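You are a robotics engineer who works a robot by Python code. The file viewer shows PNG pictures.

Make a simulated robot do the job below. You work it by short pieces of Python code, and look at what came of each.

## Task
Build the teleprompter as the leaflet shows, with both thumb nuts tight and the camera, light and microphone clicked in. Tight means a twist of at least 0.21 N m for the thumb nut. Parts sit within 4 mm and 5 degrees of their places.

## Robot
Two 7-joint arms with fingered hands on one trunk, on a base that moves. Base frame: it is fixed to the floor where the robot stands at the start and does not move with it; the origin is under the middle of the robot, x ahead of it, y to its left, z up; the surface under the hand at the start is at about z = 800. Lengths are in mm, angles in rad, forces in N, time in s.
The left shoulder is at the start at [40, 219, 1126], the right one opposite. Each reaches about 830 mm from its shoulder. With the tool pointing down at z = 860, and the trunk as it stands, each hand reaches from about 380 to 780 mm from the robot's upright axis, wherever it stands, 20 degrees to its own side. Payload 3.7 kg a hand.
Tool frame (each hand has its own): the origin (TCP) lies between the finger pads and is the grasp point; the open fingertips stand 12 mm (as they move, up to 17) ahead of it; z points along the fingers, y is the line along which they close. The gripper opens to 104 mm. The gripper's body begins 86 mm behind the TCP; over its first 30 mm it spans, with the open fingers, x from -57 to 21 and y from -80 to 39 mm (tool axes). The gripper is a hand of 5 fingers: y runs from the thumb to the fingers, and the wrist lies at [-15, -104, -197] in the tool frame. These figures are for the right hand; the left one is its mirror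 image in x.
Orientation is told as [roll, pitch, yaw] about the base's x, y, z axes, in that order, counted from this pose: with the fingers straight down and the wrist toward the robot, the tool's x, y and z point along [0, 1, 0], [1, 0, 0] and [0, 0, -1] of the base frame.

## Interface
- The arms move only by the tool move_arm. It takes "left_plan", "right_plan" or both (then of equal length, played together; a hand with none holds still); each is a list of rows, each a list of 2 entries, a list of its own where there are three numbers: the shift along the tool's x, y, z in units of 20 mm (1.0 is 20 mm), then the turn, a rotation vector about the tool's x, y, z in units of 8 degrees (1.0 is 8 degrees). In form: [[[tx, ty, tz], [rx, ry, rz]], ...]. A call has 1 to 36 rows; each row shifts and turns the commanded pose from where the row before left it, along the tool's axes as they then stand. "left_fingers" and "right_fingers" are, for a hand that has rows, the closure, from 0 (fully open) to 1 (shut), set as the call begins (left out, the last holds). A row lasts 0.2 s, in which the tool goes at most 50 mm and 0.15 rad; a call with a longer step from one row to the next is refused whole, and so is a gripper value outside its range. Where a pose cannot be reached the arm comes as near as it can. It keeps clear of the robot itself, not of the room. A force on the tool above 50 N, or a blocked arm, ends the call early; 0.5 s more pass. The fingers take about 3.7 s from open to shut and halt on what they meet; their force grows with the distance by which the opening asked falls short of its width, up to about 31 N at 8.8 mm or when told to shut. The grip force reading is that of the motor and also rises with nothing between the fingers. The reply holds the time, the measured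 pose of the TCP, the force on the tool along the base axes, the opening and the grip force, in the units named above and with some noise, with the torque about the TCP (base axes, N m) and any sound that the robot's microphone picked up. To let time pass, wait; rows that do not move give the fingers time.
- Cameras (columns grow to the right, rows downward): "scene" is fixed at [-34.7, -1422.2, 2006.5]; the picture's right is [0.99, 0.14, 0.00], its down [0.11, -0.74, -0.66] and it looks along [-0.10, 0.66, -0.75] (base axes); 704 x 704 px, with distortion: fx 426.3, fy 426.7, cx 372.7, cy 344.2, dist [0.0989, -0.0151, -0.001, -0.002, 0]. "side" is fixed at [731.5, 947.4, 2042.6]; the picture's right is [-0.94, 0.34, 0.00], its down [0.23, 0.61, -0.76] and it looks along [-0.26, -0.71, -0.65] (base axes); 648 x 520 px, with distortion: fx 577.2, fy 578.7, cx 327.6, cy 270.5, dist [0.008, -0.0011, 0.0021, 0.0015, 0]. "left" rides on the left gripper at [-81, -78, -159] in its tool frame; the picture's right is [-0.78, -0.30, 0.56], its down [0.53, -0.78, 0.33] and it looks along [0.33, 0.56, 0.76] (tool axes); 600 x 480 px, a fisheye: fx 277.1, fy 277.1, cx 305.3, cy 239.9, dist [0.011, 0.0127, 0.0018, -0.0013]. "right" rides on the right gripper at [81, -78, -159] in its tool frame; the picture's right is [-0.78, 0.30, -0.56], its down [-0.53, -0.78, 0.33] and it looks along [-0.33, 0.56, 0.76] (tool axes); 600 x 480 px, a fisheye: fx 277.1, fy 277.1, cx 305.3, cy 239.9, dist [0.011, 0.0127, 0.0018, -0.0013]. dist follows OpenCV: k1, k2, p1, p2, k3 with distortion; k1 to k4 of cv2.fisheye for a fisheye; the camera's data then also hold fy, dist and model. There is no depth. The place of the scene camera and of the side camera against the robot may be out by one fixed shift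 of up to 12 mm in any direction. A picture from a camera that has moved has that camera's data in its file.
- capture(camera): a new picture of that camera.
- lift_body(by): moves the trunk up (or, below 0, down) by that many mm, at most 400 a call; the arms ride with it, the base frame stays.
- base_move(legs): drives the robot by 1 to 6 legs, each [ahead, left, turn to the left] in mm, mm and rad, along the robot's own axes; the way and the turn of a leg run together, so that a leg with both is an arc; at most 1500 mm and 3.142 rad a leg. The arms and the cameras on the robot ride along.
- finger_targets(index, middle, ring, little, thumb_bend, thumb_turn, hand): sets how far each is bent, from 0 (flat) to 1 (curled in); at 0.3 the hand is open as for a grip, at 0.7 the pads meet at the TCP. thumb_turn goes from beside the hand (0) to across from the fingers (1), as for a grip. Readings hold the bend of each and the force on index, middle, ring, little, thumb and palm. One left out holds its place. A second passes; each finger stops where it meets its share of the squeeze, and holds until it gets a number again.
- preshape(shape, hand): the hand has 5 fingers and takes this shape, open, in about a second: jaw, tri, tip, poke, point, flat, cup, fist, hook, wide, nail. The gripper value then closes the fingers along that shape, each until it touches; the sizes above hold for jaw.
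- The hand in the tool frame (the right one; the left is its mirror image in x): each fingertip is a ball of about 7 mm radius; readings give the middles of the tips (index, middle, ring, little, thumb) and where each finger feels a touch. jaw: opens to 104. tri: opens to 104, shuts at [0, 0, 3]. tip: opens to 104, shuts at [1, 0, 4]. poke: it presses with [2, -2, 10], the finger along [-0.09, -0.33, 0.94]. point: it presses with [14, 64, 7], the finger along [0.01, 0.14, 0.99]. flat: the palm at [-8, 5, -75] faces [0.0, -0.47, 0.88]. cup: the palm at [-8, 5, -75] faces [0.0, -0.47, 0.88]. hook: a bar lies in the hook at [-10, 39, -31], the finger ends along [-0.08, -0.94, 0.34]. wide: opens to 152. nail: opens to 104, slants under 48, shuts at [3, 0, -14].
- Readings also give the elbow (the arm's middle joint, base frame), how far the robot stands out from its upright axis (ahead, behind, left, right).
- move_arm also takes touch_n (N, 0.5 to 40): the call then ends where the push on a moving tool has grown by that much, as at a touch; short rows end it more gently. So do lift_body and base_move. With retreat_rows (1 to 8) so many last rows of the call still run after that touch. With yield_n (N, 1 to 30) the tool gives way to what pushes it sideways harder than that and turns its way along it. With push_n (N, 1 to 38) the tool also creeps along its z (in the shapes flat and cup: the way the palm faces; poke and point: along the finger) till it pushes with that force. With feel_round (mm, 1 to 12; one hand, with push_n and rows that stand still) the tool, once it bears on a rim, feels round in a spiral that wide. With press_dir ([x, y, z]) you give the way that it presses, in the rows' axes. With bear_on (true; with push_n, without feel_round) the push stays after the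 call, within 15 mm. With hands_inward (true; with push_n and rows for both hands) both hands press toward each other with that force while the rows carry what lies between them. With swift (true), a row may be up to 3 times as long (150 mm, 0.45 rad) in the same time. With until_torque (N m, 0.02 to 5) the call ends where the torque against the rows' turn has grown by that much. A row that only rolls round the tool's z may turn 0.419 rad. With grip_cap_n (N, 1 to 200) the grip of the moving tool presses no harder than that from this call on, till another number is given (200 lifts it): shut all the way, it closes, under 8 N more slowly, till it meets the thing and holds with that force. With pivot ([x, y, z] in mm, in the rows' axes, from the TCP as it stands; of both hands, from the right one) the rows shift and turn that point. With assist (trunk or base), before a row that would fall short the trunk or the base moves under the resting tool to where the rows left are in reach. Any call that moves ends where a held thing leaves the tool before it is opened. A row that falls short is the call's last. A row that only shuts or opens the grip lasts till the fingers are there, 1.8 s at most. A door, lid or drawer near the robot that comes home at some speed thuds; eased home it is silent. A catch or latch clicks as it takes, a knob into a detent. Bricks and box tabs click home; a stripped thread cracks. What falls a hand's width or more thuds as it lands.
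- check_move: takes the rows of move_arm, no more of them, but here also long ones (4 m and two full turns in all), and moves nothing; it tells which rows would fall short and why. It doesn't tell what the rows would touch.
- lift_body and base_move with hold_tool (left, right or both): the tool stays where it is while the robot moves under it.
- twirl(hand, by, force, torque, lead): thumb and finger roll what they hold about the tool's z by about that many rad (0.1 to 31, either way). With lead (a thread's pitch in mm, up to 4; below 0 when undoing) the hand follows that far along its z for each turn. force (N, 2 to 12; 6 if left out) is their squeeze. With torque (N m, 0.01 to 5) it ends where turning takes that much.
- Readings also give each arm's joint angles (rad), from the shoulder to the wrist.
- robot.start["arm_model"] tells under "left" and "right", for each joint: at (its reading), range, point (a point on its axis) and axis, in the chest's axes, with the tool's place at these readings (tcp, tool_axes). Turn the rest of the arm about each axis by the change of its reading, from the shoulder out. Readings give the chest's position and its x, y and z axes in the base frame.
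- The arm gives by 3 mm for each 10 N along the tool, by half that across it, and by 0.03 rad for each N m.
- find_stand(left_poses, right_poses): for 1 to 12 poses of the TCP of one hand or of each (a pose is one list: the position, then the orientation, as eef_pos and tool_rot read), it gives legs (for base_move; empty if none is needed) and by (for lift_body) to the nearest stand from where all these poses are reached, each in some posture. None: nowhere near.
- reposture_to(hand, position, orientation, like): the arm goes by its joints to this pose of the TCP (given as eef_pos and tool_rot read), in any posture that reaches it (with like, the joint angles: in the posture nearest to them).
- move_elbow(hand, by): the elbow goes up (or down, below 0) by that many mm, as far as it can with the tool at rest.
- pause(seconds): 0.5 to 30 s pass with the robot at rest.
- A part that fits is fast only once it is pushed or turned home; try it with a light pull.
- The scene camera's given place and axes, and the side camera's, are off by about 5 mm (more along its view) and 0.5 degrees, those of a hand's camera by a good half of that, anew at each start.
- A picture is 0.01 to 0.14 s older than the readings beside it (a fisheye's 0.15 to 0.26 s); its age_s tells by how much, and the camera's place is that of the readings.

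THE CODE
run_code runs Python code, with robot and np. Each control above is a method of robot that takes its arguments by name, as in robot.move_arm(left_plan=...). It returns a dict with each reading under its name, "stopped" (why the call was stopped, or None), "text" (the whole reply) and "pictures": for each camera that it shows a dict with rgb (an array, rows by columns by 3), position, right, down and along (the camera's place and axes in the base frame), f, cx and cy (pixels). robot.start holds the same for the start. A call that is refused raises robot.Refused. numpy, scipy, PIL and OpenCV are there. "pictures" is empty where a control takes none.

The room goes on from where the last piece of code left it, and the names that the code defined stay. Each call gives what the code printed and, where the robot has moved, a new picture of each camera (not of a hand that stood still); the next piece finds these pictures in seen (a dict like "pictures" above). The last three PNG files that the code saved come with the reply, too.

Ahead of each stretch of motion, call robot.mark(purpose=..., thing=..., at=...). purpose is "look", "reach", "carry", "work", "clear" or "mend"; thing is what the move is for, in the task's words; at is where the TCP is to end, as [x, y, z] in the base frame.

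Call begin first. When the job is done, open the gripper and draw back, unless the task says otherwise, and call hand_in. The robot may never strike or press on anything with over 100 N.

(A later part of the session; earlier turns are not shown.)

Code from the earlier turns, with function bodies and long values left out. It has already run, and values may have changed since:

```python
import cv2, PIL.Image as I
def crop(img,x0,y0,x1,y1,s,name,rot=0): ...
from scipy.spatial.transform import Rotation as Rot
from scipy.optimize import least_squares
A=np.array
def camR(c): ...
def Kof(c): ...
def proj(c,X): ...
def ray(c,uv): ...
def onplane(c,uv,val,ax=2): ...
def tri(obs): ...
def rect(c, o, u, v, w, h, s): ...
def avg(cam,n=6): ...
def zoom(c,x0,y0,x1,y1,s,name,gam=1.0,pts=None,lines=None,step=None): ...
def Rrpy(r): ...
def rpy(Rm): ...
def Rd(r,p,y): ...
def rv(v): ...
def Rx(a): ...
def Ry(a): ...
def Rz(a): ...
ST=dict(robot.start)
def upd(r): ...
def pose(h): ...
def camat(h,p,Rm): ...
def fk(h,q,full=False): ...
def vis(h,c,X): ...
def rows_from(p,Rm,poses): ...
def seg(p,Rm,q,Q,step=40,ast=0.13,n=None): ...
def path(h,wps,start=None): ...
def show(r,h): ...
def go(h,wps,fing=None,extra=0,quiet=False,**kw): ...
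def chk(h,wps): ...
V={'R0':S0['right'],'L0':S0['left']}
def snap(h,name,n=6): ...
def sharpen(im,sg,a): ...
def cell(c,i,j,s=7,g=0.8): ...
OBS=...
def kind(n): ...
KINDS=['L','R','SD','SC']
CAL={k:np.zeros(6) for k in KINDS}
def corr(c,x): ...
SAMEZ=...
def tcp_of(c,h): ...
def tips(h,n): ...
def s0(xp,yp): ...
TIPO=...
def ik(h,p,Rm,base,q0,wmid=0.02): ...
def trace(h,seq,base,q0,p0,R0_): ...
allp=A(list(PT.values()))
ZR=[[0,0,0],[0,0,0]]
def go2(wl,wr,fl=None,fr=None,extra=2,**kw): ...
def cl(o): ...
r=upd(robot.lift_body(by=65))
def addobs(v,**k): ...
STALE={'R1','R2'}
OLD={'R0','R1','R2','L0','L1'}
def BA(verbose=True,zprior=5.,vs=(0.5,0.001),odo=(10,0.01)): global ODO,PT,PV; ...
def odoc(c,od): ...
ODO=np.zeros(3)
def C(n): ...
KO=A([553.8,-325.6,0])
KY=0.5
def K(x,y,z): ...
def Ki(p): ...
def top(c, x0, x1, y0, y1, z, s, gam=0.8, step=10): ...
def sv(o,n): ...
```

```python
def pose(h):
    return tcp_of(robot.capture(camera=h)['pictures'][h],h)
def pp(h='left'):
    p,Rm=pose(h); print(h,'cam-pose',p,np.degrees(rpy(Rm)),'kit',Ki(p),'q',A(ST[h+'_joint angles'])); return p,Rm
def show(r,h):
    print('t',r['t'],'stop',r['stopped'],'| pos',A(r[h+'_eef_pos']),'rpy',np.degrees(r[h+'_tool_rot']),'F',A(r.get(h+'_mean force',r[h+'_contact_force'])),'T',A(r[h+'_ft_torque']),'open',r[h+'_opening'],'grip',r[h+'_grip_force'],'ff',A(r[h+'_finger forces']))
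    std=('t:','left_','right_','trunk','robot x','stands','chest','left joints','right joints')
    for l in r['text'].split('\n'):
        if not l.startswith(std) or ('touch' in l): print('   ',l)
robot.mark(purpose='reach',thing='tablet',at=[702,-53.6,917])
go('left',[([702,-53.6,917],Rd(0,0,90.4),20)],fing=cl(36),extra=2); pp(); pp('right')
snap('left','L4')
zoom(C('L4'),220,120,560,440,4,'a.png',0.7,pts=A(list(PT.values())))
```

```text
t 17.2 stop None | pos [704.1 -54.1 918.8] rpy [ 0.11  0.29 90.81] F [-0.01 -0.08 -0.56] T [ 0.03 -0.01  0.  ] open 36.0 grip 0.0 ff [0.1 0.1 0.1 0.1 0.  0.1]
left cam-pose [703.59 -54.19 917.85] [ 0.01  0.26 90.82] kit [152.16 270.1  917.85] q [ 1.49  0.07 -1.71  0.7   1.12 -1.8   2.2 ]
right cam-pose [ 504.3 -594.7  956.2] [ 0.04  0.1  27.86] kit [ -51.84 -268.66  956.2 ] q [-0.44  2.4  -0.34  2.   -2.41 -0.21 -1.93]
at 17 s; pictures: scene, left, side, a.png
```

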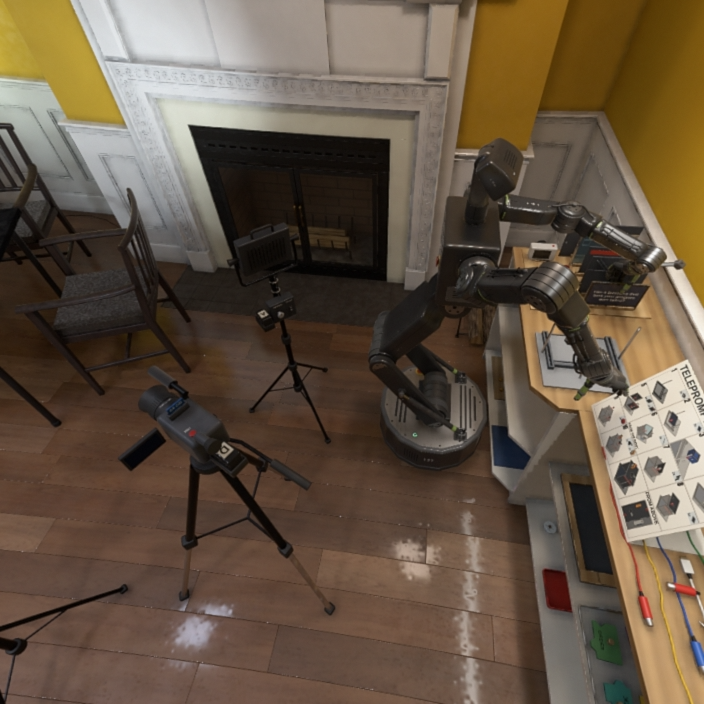

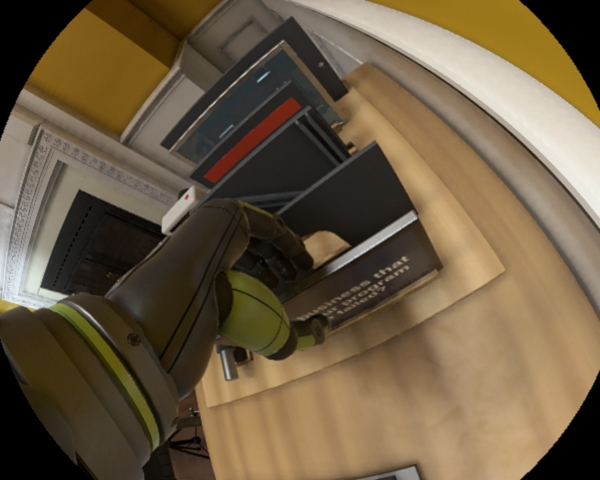

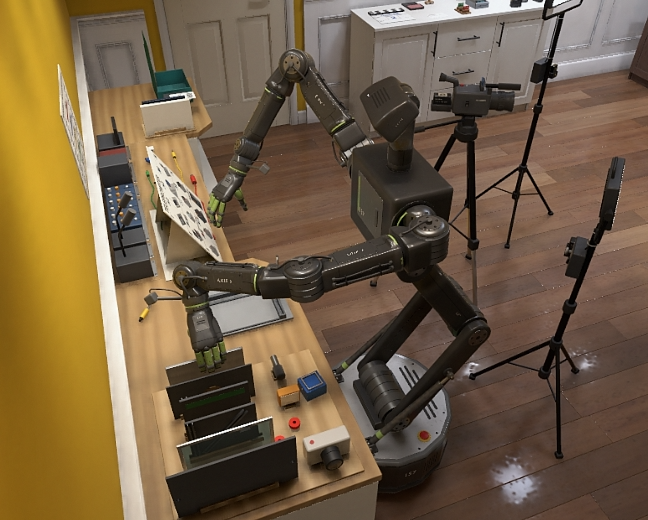

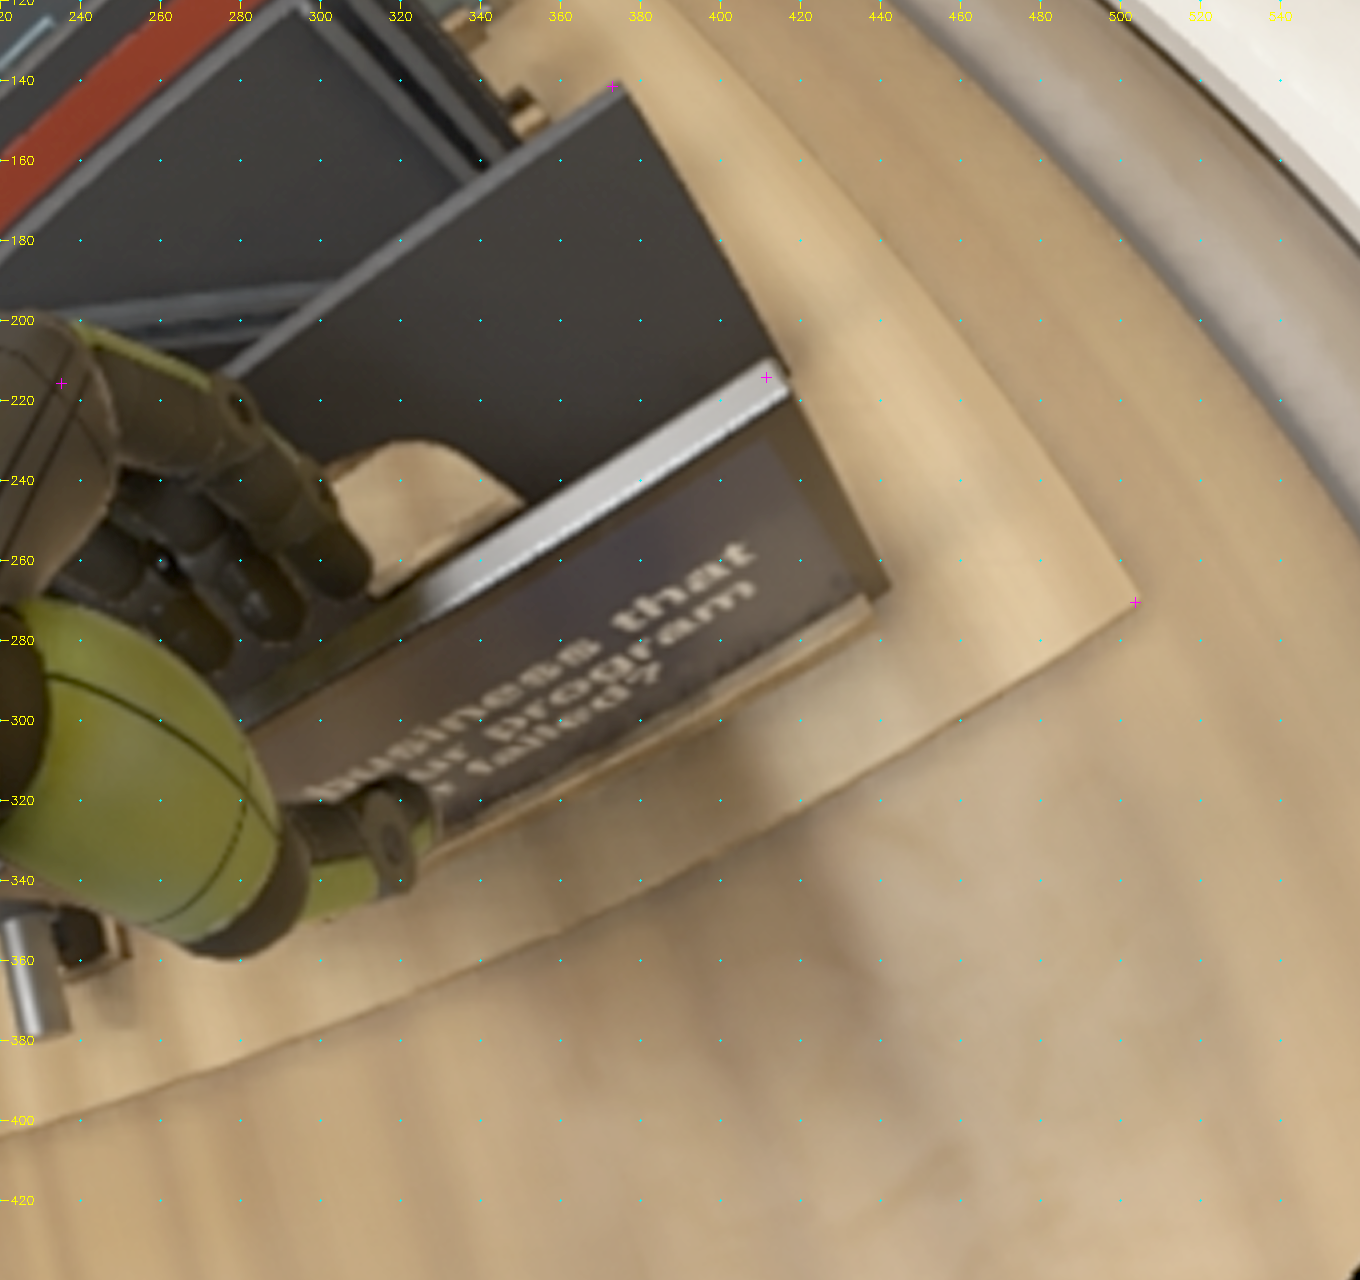

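```python
def grip(h,v,n=1,**kw):
    r=upd(robot.move_arm(**{h+'_plan':[ZR]*n,h+'_fingers':v},**kw)); show(r,h); return r
addobs('L4',tabF=(414.7,213.5),backF=(375.5,141.5),trayFR=(504.3,270.8))
r=grip('left',1.0,3); print(r['left_fingertips']); p,Rm=pp()
snap('left','L5')
robot.mark(purpose='carry',thing='tablet',at=list(K(3,50,890)))
r=go('left',[(p+[0,0,16],None,8),(p+[0,0,45],None,15)],extra=3); print(r['left_fingertips']); pp()
snap('left','L6')
a=zoom(C('L5'),260,170,480,380,4,None,0.7); b=zoom(C('L6'),260,170,480,380,4,None,0.7); sv(np.hstack([a,b]),'a.png')
```

```text
t 20.0 stop None | pos [703.9 -54.1 919.1] rpy [ 0.06  0.29 90.3 ] F [-0.2   0.09  0.27] T [ 0.01  0.01 -0.23] open 0.7 grip 31.1 ff [14.8  7.5  4.1  3.7 29.9  0.1]
    left_touch: [[-6.9, 0.4, 4.2], [10.5, 0.9, 3.4], [27.0, 1.3, 0.8], [42.8, -0.7, -10.7], [-2.0, -6.7, 2.7]]
[[-6.7, 4.8, 4.3], [11.1, 5.8, 2.9], [27.8, 5.4, 0.3], [42.2, 5.2, -11.6], [-0.9, -10.6, 2.7]]
left cam-pose [702.83 -54.5  919.27] [ 0.3   0.26 90.33] kit [151.39 269.79 919.27] q [ 1.49  0.07 -1.71  0.71  1.12 -1.8   2.2 ]
t 21.5 stop None | pos [704.4 -54.4 963.4] rpy [ 0.    0.29 90.81] F [ 0.08 -0.29 -2.43] T [ 0.03 -0.01 -0.01] open 0.8 grip 30.7 ff [17.9  7.5  2.3  0.  27.5  0. ]
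    left_touch: [[-7.1, 3.1, 4.1], [7.7, 1.6, 4.1], [26.2, -0.9, 0.3], -, [-2.0, -5.7, 1.2]]
[[-6.8, 7.3, 3.2], [9.3, 6.1, 3.7], [27.2, 3.8, 0.6], [42.4, 1.8, -12.8], [-1.3, -9.7, 1.6]]
left cam-pose [703.49 -53.56 963.32] [ 0.15  0.22 90.74] kit [152.06 270.72 963.32] q [ 1.57  0.09 -1.71  0.75  1.16 -1.87  2.19]
at 21 s; pictures: scene, left, side, a.png
```

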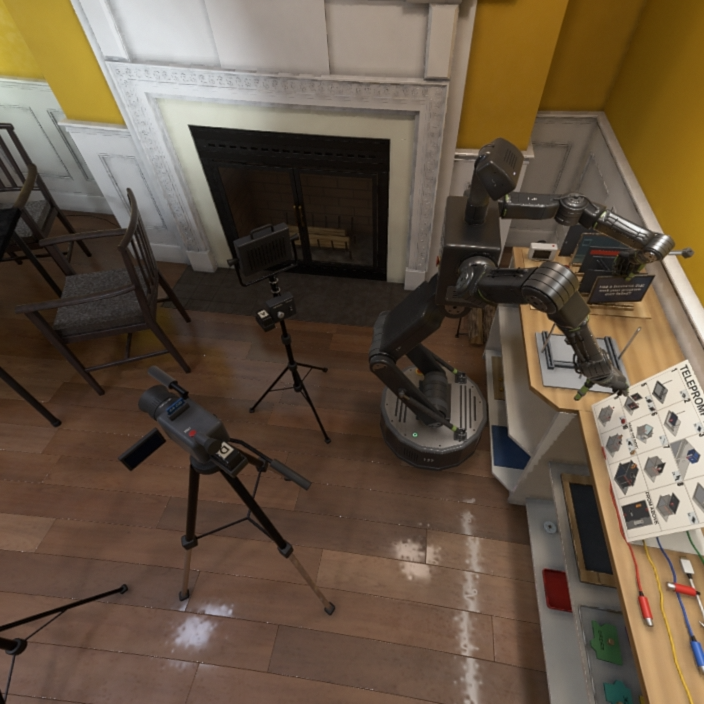

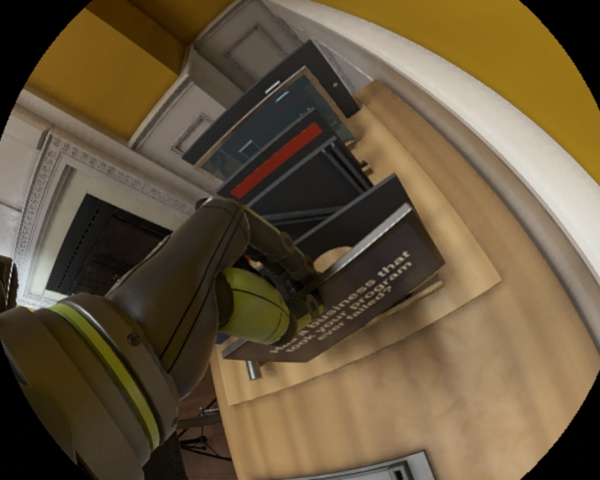

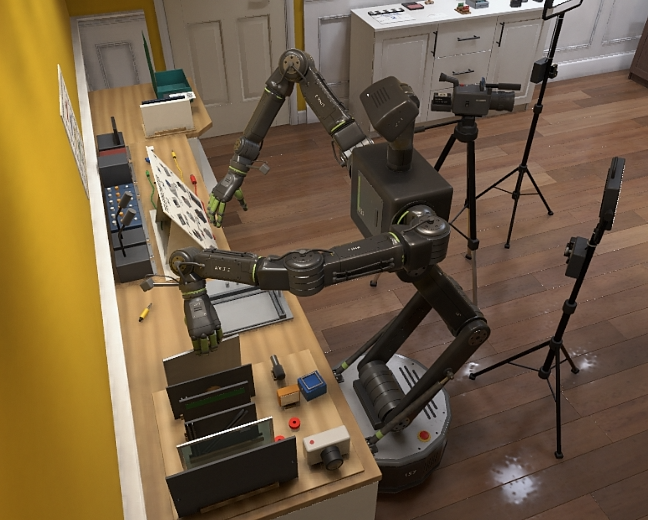

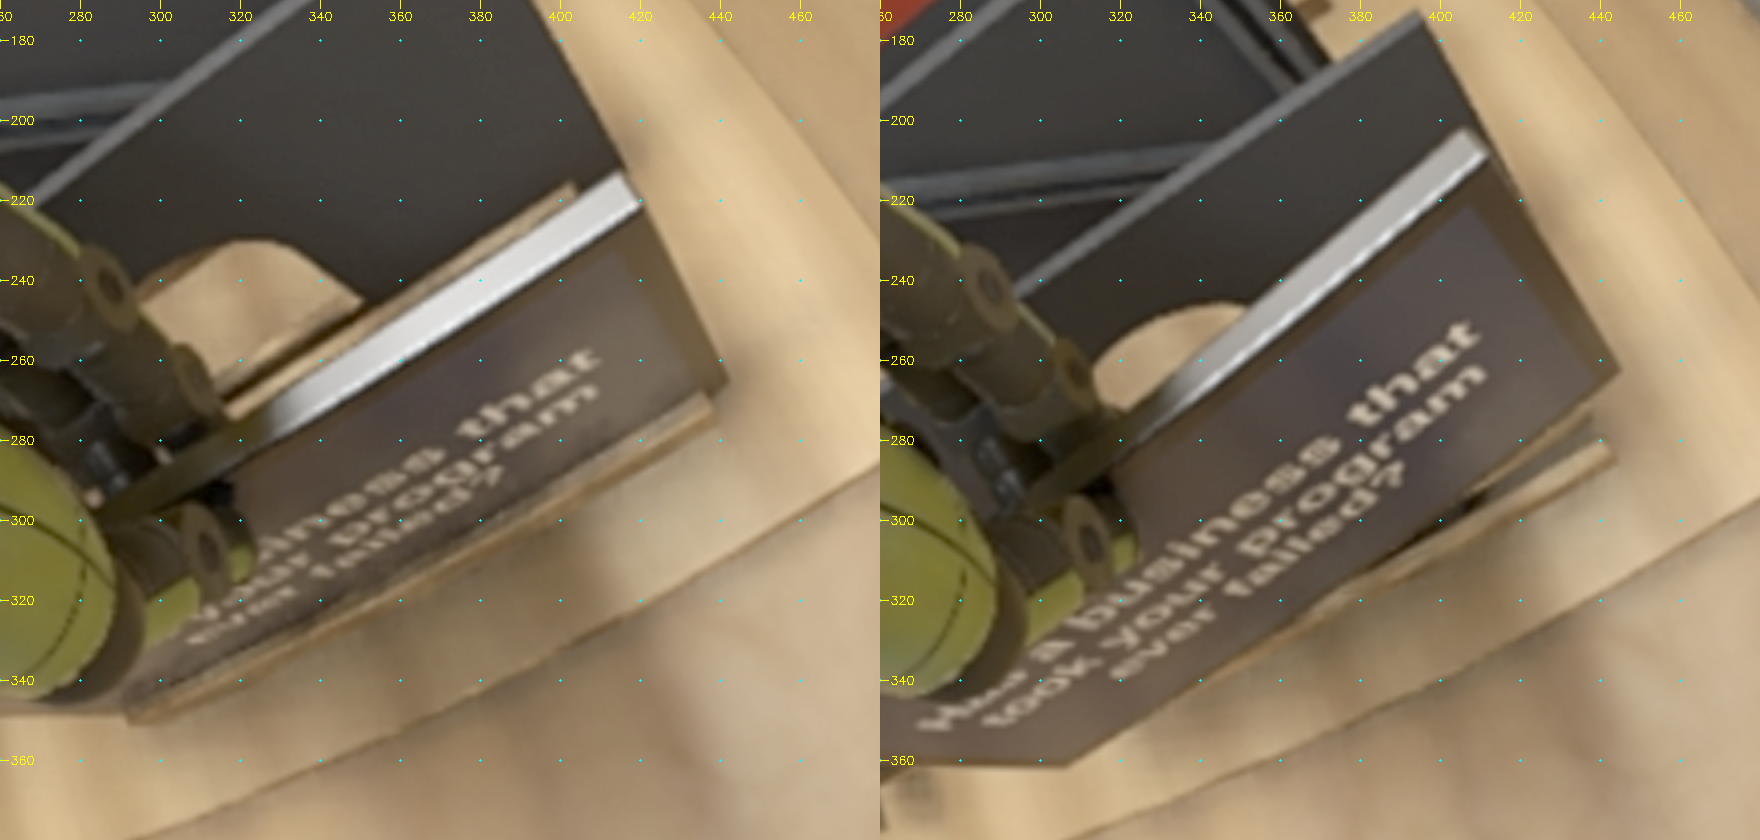

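```python
from scipy.ndimage import map_coordinates, gaussian_filter
def T_(p,Rm): T=np.eye(4); T[:3,:3]=Rm; T[:3,3]=p; return T
def ap(T,X): return A(X,float)@T[:3,:3].T+T[:3,3]
def dT(x): return T_(x[:3],rv(x[3:6]))
inv=np.linalg.inv
def Th(n): return T_(*tcp_of(V[n],'left' if n[0]=='L' else 'right'))
def pT(T,name=''): print(name,T[:3,3],'xyz deg',Rot.from_matrix(T[:3,:3]).as_euler('xyz',degrees=True))
TK=T_(KO,Rz(KY))
def edgepts(c,a,b,n=12,rng=2.5,t0=0.05,t1=0.95,thr=4):
    # image points on the strongest edge near the projected 3D segment
    img=c.setdefault('_g',None)
    img=gaussian_filter(c['rgb'].astype(float),(0.5,0.5,0))
    ts=np.linspace(t0,t1,n)[:,None]; X=a+(b-a)*ts; u=proj(c,X); d=proj(c,X+(b-a)*1e-3)-u; d/=np.linalg.norm(d,axis=1,keepdims=True); nr=np.c_[-d[:,1],d[:,0]]
    s=np.arange(-rng-.5,rng+.51,0.1); out=[]
    for ui,ni in zip(u,nr):
        q=ui+s[:,None]*ni
        if q.min()<2 or q[:,0].max()>img.shape[1]-3 or q[:,1].max()>img.shape[0]-3: continue
        v=cv2.remap(img.astype(np.float32),q[None,:,0].astype(np.float32),q[None,:,1].astype(np.float32),cv2.INTER_CUBIC)[0]
        g=np.linalg.norm(v[10:]-v[:-10],axis=1); k=g.argmax()
        if 0<k<len(g)-1 and g[k]>thr: out.append(ui+s[k+5]*ni)
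    return A(out).reshape(-1,2)
def fit(model,x0,pobs=(),eobs=(),prior=None,iters=3,rng=2.5,verbose=True):
    # model(x,view)-> dict of world points ; pobs: (view,name,uv); eobs: (view,nameA,nameB,t0,t1)
    x=A(x0,float); cams={v[0]:C(v[0]) for v in list(pobs)+list(eobs)}
    def res(x,E,wp):
        M={v:model(x,v) for v in cams}; r=[(proj(cams[v],M[v][n])[0]-uv)*wp for v,n,uv in pobs]
        for (v,a,b,*_),d in zip(eobs,E):
            if len(d):
                o=cams[v]['position']; nn=np.cross(M[v][a]-o,M[v][b]-o); nn/=np.linalg.norm(nn); r.append(d@nn*cams[v]['f'])
        if prior is not None: r.append((x-x0)/A(prior)*0.35)
        return np.concatenate(r)
    if len(pobs): s=least_squares(res,x,args=([],1.),x_scale='jac'); x=s.x
    for it in range(iters if len(eobs) else 0):
        E=[]
        for v,a,b,*t in eobs:
            M=model(x,v); u=edgepts(cams[v],M[a],M[b],12,rng if it==0 else 1.5,*(t or (0.05,0.95))); E.append(ray(cams[v],u) if len(u) else u)
        s=least_squares(res,x,args=(E,0.5),loss='soft_l1',f_scale=0.4,x_scale='jac'); x=s.x
    if verbose:
        print('pt res',[round(float(np.linalg.norm(proj(cams[v],model(x,v)[n])[0]-uv)),1) for v,n,uv in pobs])
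        if len(eobs):
            o=[]
            for (v,a,b,*_),d in zip(eobs,E):
                M=model(x,v); c0=cams[v]['position']; nn=np.cross(M[a]-c0,M[b]-c0); nn/=np.linalg.norm(nn); e=d@nn*cams[v]['f'] if len(d) else A([0]); o.append('%s:%d %.2f/%.2f'%(v,len(d),e.mean(),e.std()))
            print('edges',o)
        try: sd=0.4*np.sqrt(np.diag(inv(s.jac.T@s.jac))); print('sd',np.round(sd,3).tolist())
        except Exception: pass
    return x
def box(x0,x1,y0,y1,z0,z1,pre=''):
    return {pre+a+b+c:A([x,y,z],float) for a,x in (('-',x0),('+',x1)) for b,y in (('-',y0),('+',y1)) for c,z in (('-',z0),('+',z1))}
def blines(M,pre=''):
    ks=[k for k in M if k.startswith(pre) and len(k)==len(pre)+3 and k[-1] in '+-']
    return [(M[a],M[b]) for a in ks for b in ks if a<b and sum(i!=j for i,j in zip(a,b))==1]
def xf(T,M): return {k:ap(T,v) for k,v in M.items()}
# tablet in the rack: frame at the middle of the top edge
Tt0=T_([698.8,-53.6,931],Rz(0.4))
def m_tab(x,v): return xf(Tt0@dT(x),box(-x[6]/2,x[6]/2,-x[7]/2,x[7]/2,-x[8],0))
x=fit(m_tab,[0,0,0,0,0,0,194,8,124],eobs=[('L4','+-+','--+',.03,.35),('L4','+++','-++',.03,.3),('L4','+-+','+--'),('L3','+-+','--+',.03,.35),('L3','+++','-++',.03,.3),('L3','+-+','+--'),
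 ('L2','-++','+++'),('L2','-++','-+-',.05,.8),('L2','+-+','+--',.05,.8),('L0','--+','+-+'),('L0','+++','++-',.05,.8),('L0','--+','---',.05,.8),('R0','-++','+++'),('R0','-++','-+-',.05,.8)],pobs=[('L4','+--',(442.5,266.5)),('L3','+--',(446.5,281)),('L1','-+-',(468,193.7))],prior=[3,3,3,.02,.01,.01,3,2,3])
print(x); pT(Tt0@dT(x)); TABD=x[6:]
TAB=box(-x[6]/2,x[6]/2,-x[7]/2,x[7]/2,-x[8],0)
Tg=inv(Th('L5'))@Tt0@dT(x)
def held(Tg,M): return lambda x,v: xf(Th(HV.get(v,v))@Tg@dT(x),M)
HV={}
x=fit(held(Tg,TAB),np.zeros(6),pobs=[('L6','+-+',(412.3,208.7)),('L6','+++',(406.2,201.5)),('L6','+--',(445,262.5)),('L6','---',(307,362)),('L6','--+',(223,356))],
 eobs=[('L6','+-+','--+',.03,.35),('L6','+++','-++',.03,.3),('L6','+-+','+--'),('L6','---','+--',.03,.3),('L6','+--','---',.01,.08),('L6','---','--+',.05,.6)])
pT(Tg,'before'); Tg=Tg@dT(x); pT(Tg,'after'); pT(Th('L6')@Tg,'world')
zoom(C('L6'),200,170,480,400,5,'a.png',0.7,lines=blines(xf(Th('L6')@Tg,TAB)));
```

```text
pt res [0.2, 1.5, 0.8]
edges ['L4:12 -0.15/0.13', 'L4:12 -0.33/0.17', 'L4:12 -0.22/0.29', 'L3:12 0.56/0.17', 'L3:12 0.25/0.29', 'L3:5 1.20/0.14', 'L2:12 -0.18/0.73', 'L2:11 0.02/0.18', 'L2:12 -0.08/0.14', 'L0:12 0.79/0.54', 'L0:12 0.00/0.14', 'L0:12 -0.06/0.43', 'R0:12 -0.38/0.56', 'R0:11 0.26/0.27']
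sd [0.178, 0.158, 0.389, 0.003, 0.003, 0.001, 0.261, 0.11, 2.137]
[  0.89   0.33  -2.4    0.     0.     0.   195.46   6.96 121.57]
 [699.69 -53.26 928.6 ] xyz deg [0.13 0.13 0.5 ]
pt res [0.3, 0.2, 0.7, 1.2, 1.7]
edges ['L6:12 -0.05/0.18', 'L6:12 0.05/0.43', 'L6:11 -0.07/0.43', 'L6:12 0.00/0.14', 'L6:12 -0.06/0.20', 'L6:12 -0.07/0.43']
sd [0.251, 0.333, 0.563, 0.002, 0.003, 0.002]
before [ 3.19  1.21 -9.33] xyz deg [-179.6     0.17  179.83]
after [ 3.34 -1.12 -2.39] xyz deg [176.79   1.85 173.19]
world [700.17 -54.71 965.72] xyz deg [-3.41 -1.68  7.55]
at 21 s; pictures: a.png
```

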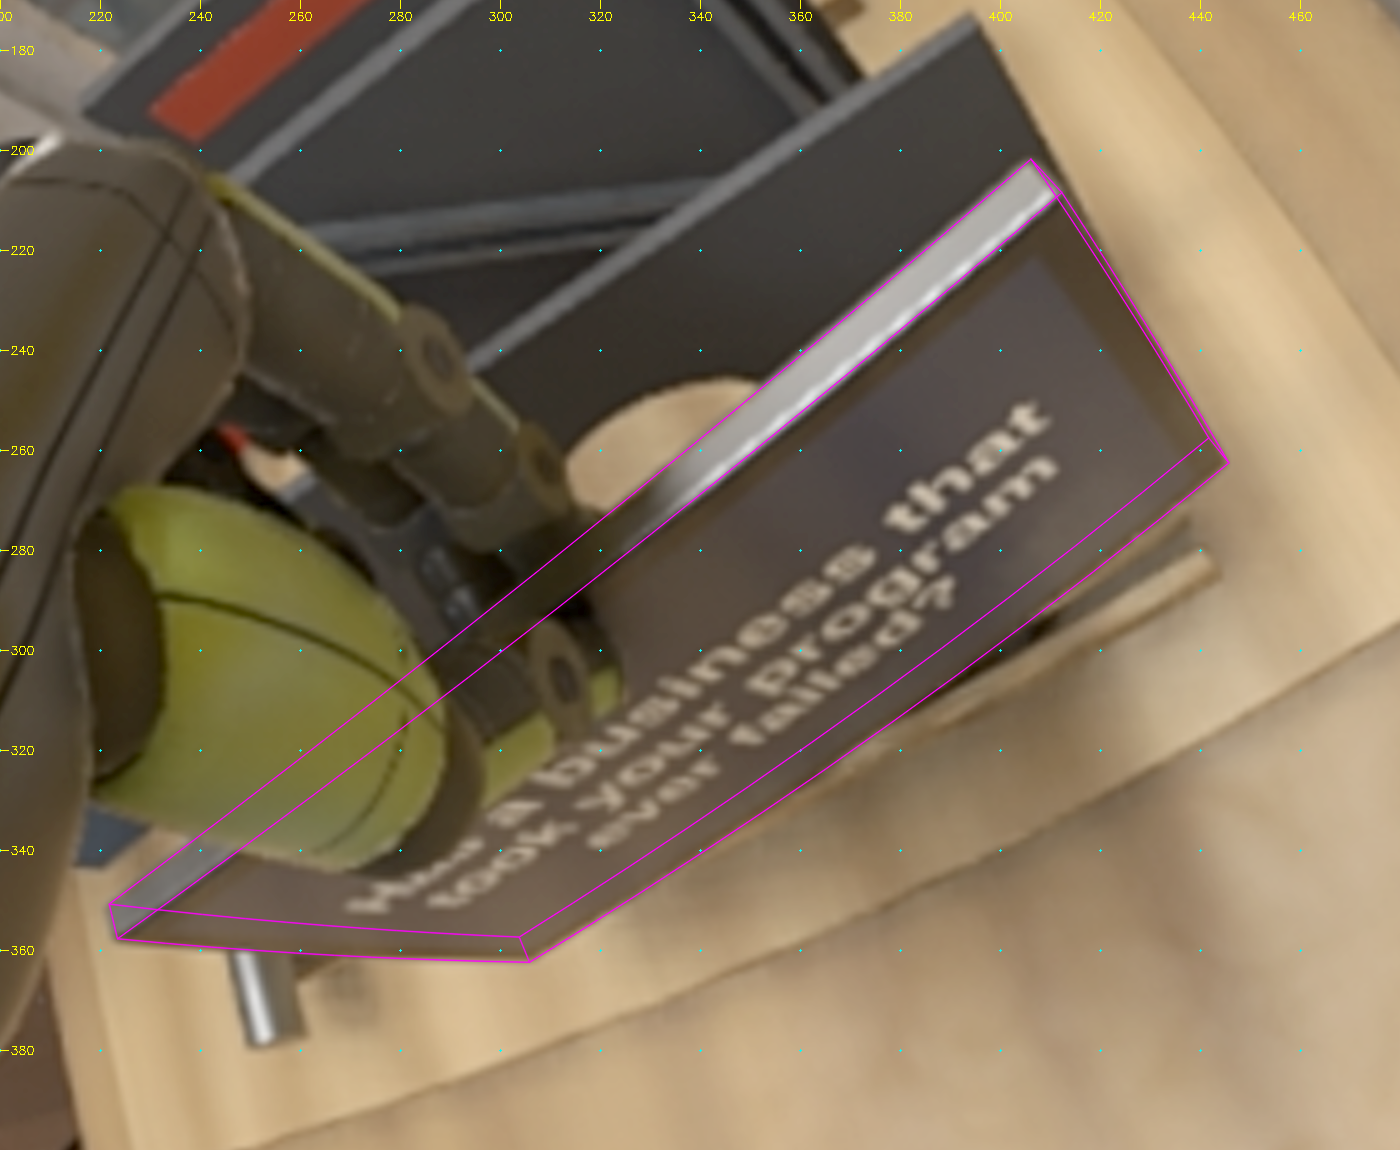

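```python
V['SD2']=avg('side',10); V['SC2']=avg('scene',10); snap('right','R5')
ln=blines(xf(Th('L6')@Tg,TAB))
a=zoom(C('SD2'),150,315,260,385,8,None,0.6,lines=ln); b=zoom(C('SD2'),150,315,260,385,8,None,0.6)
c=zoom(C('SC2'),570,255,680,325,8,None,0.6,lines=ln); d=zoom(C('SC2'),570,255,680,325,8,None,0.6)
sv(np.vstack([np.hstack([a,b]),np.hstack([c,d])]),'a.png')
ln0=blines(xf(T_([699.69,-53.26,928.6],Rz(0.5)),TAB))
a=zoom(C('SD1'),150,315,260,385,8,None,0.6,lines=ln0);c=zoom(C('SC1'),570,255,680,325,8,None,0.6,lines=ln0)
b=zoom(C('R0'),150,95,260,215,8,None,0.6,lines=ln0);d=zoom(C('L2'),290,185,400,305,8,None,0.6,lines=ln0)
sv(np.vstack([np.hstack([a,c]),np.hstack([b,d])]),'b.png')
```

```text
at 21 s; pictures: a.png, b.png
```

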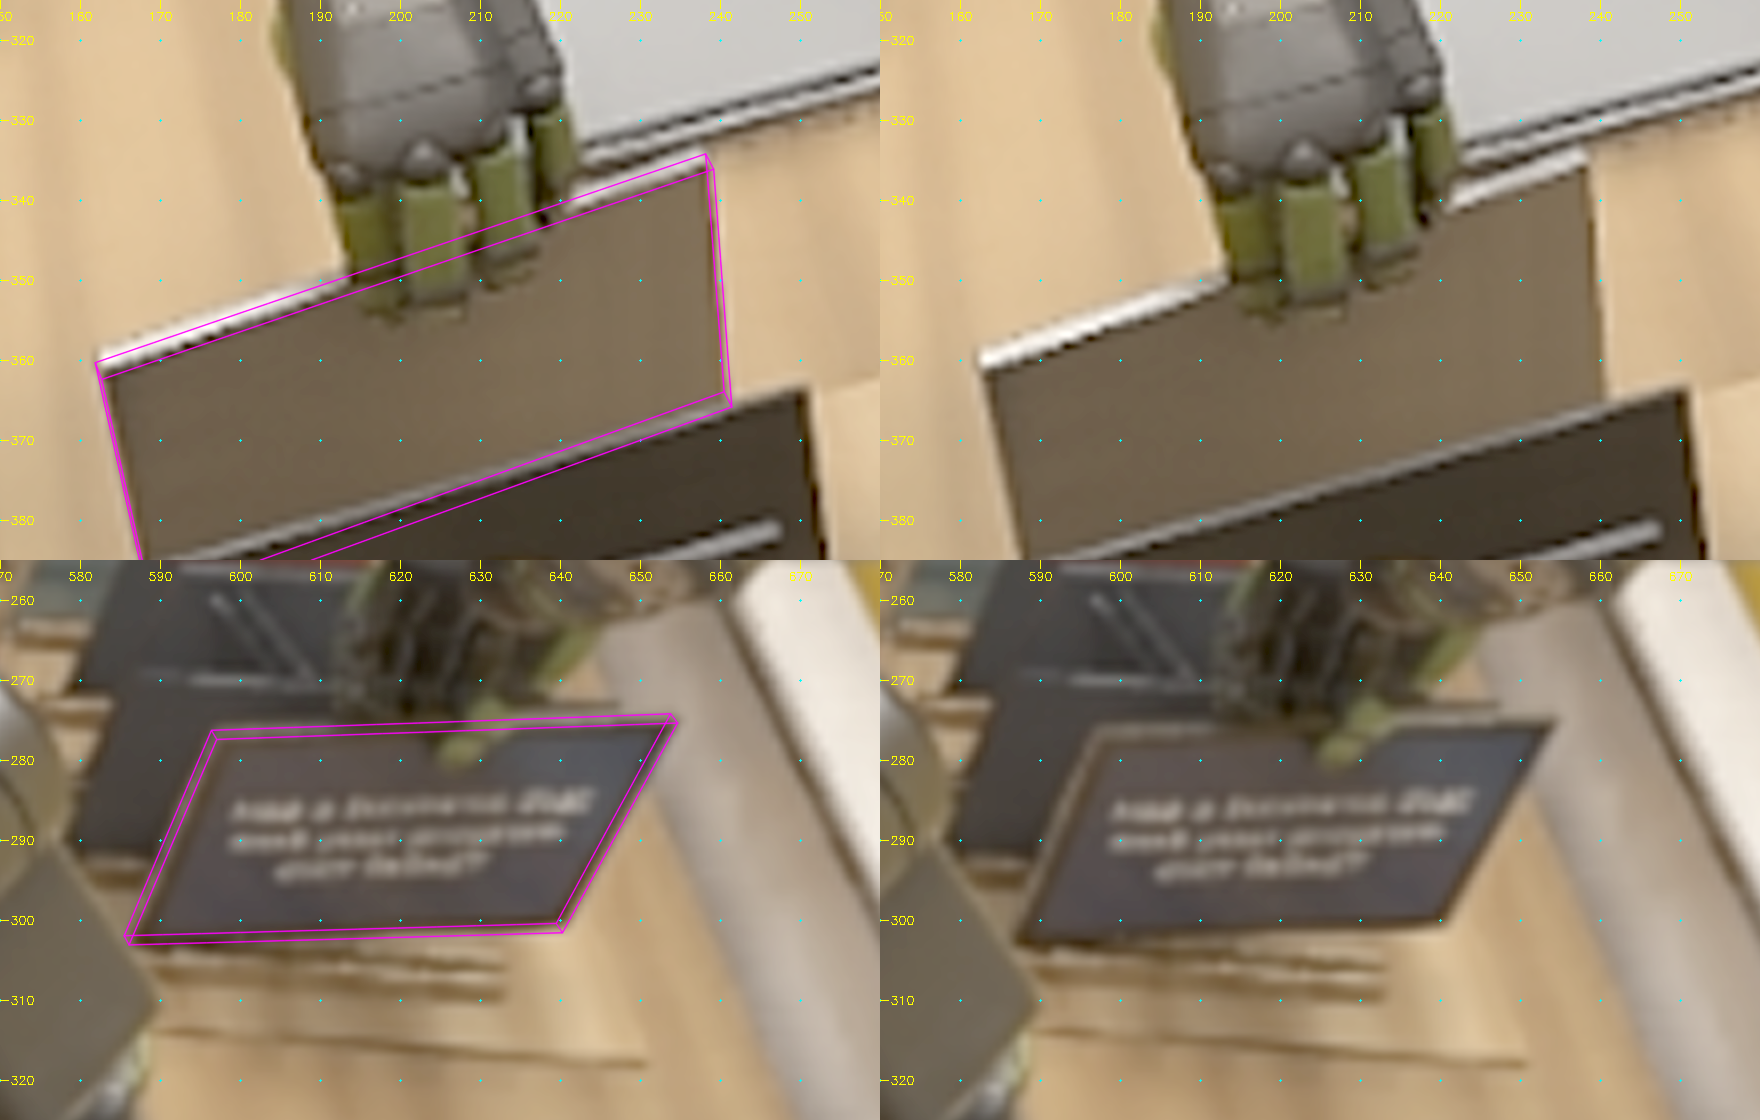

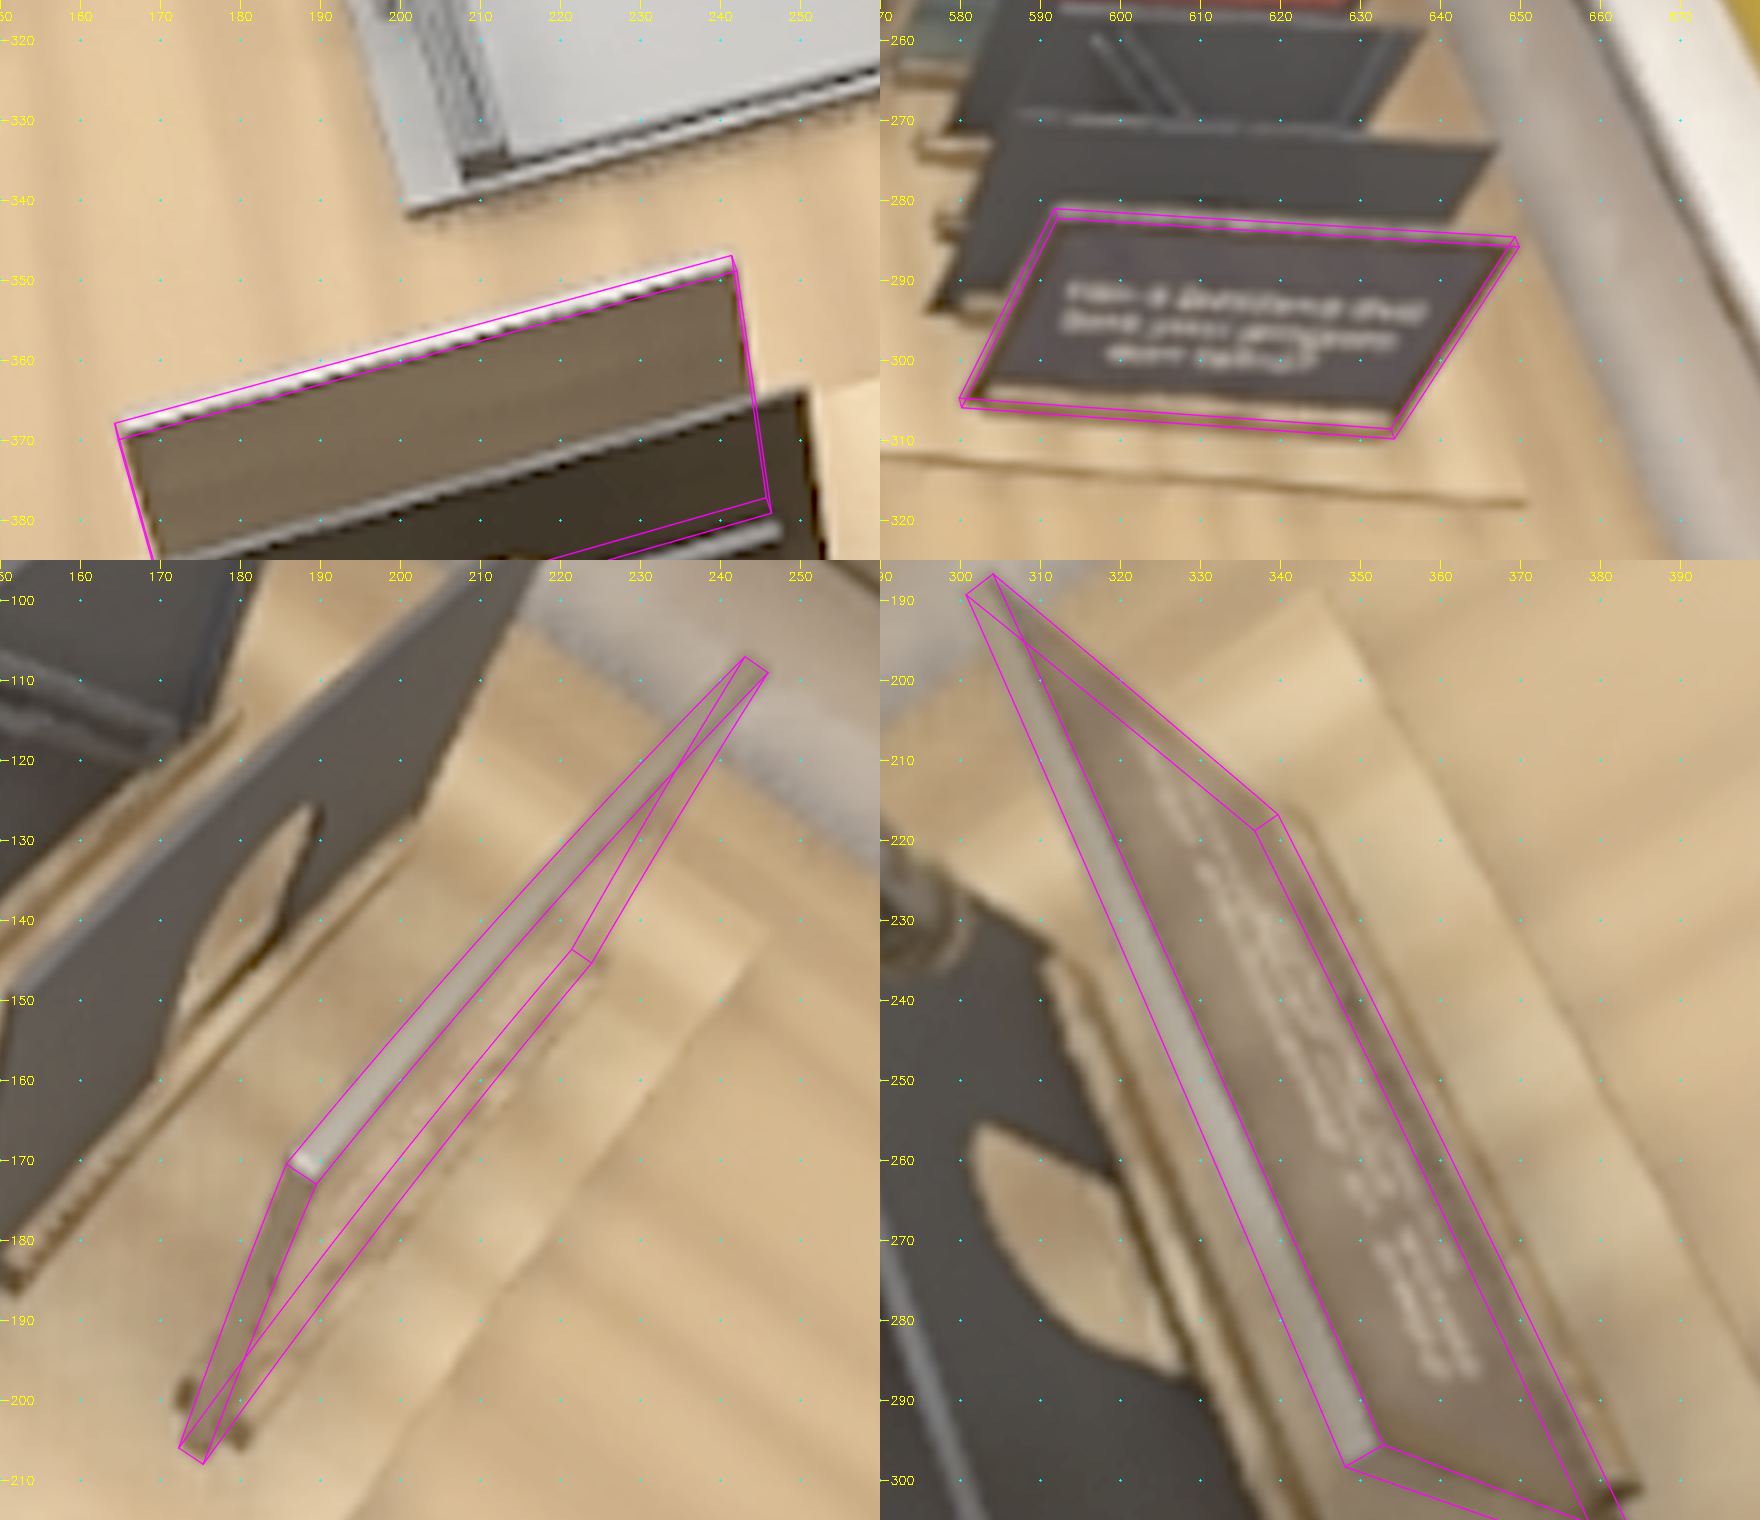

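```python
TAB=box(-96.7,96.7,-3.5,3.5,-122.5,0)
x=fit(held(Tg,TAB),np.zeros(6),pobs=[('L6','+-+',(412.3,208.7)),('L6','+++',(406.2,201.5)),('L6','+--',(445,262.5)),('L6','---',(307,362)),('L6','--+',(223,357))]); Tg=Tg@dT(x); pT(Tg)
def objT(pk,Rk,ref): # object pose with its point ref at kit point pk and kit rotation Rk
    return TK@T_(A(pk,float)-Rk@A(ref,float),Rk)
def wp(To,*a): T=To@inv(Tg); return (T[:3,3],T[:3,:3])+a
ref=[0,3.5,-122.5]
W=[wp(objT([20,150,848],Rx(-8),ref),35),wp(objT([0,80,845],Rx(-13),ref),35),wp(objT([0,-18,836],Rx(-20),ref),30)]
print([(w[0],np.degrees(rpy(w[1]))) for w in W])
r=robot.check_move(left_plan=rows_from(*pose('left'),path('left',W))); print(r['text'])
if 'every row' in r['text']:
    r=go('left',W,extra=3); print(r['left_fingertips']); pp()
    snap('left','L7'); snap('right','R7')
    ln=blines(xf(Th('L7')@Tg,TAB))
    zoom(C('L7'),180,150,520,450,4,'a.png',0.7,lines=ln,pts=A(list(PT.values()))); zoom(C('R7'),40,0,300,220,5,'b.png',0.7,lines=ln)
```

```text
pt res [0.3, 0.2, 0.4, 0.6, 0.5]
sd [0.2, 0.353, 0.511, 0.003, 0.003, 0.003]
 [ 2.37 -1.52 -3.75] xyz deg [177.08   1.67 173.2 ]
[(array([ 574.78, -160.94,  965.88]), array([ 1.06,  5.24, 83.68])), (array([ 555.31, -220.89,  961.17]), array([ 0.46, 10.2 , 83.59])), (array([ 556.04, -304.91,  948.29]), array([-0.42, 17.15, 83.39]))]
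every row is in reach
left fingertips at the last pose, as now bent (base frame): [[563.0, -300.0, 942.0], [547.0, -300.0, 942.0], [529.0, -298.0, 946.0], [514.0, -294.0, 959.0], [556.0, -315.0, 949.0]]
t 24.3 stop None | pos [ 554.8 -305.6  951.2] rpy [-0.69 16.96 83.37] F [ 0.11 -0.51 -3.04] T [ 0.07 -0.03  0.  ] open 0.1 grip 30.4 ff [19.1  8.2  2.3  0.  28.3  0.1]
    left_touch: [[-6.9, 2.9, 4.1], [13.4, -0.2, 2.7], [26.1, -1.3, -2.0], -, [-0.8, -6.2, 2.3]]
[[-5.2, 7.0, 3.3], [14.3, 3.9, 3.4], [27.1, 3.4, -1.1], [42.4, 1.8, -12.8], [-1.3, -9.7, 1.6]]
left cam-pose [ 553.77 -303.74  951.56] [-0.65 16.83 83.27] kit [  0.16  21.86 951.56] q [ 1.63 -0.14 -1.72  1.19  1.55 -1.76  2.77]
at 24 s; pictures: scene, left, side, a.png, b.png
```

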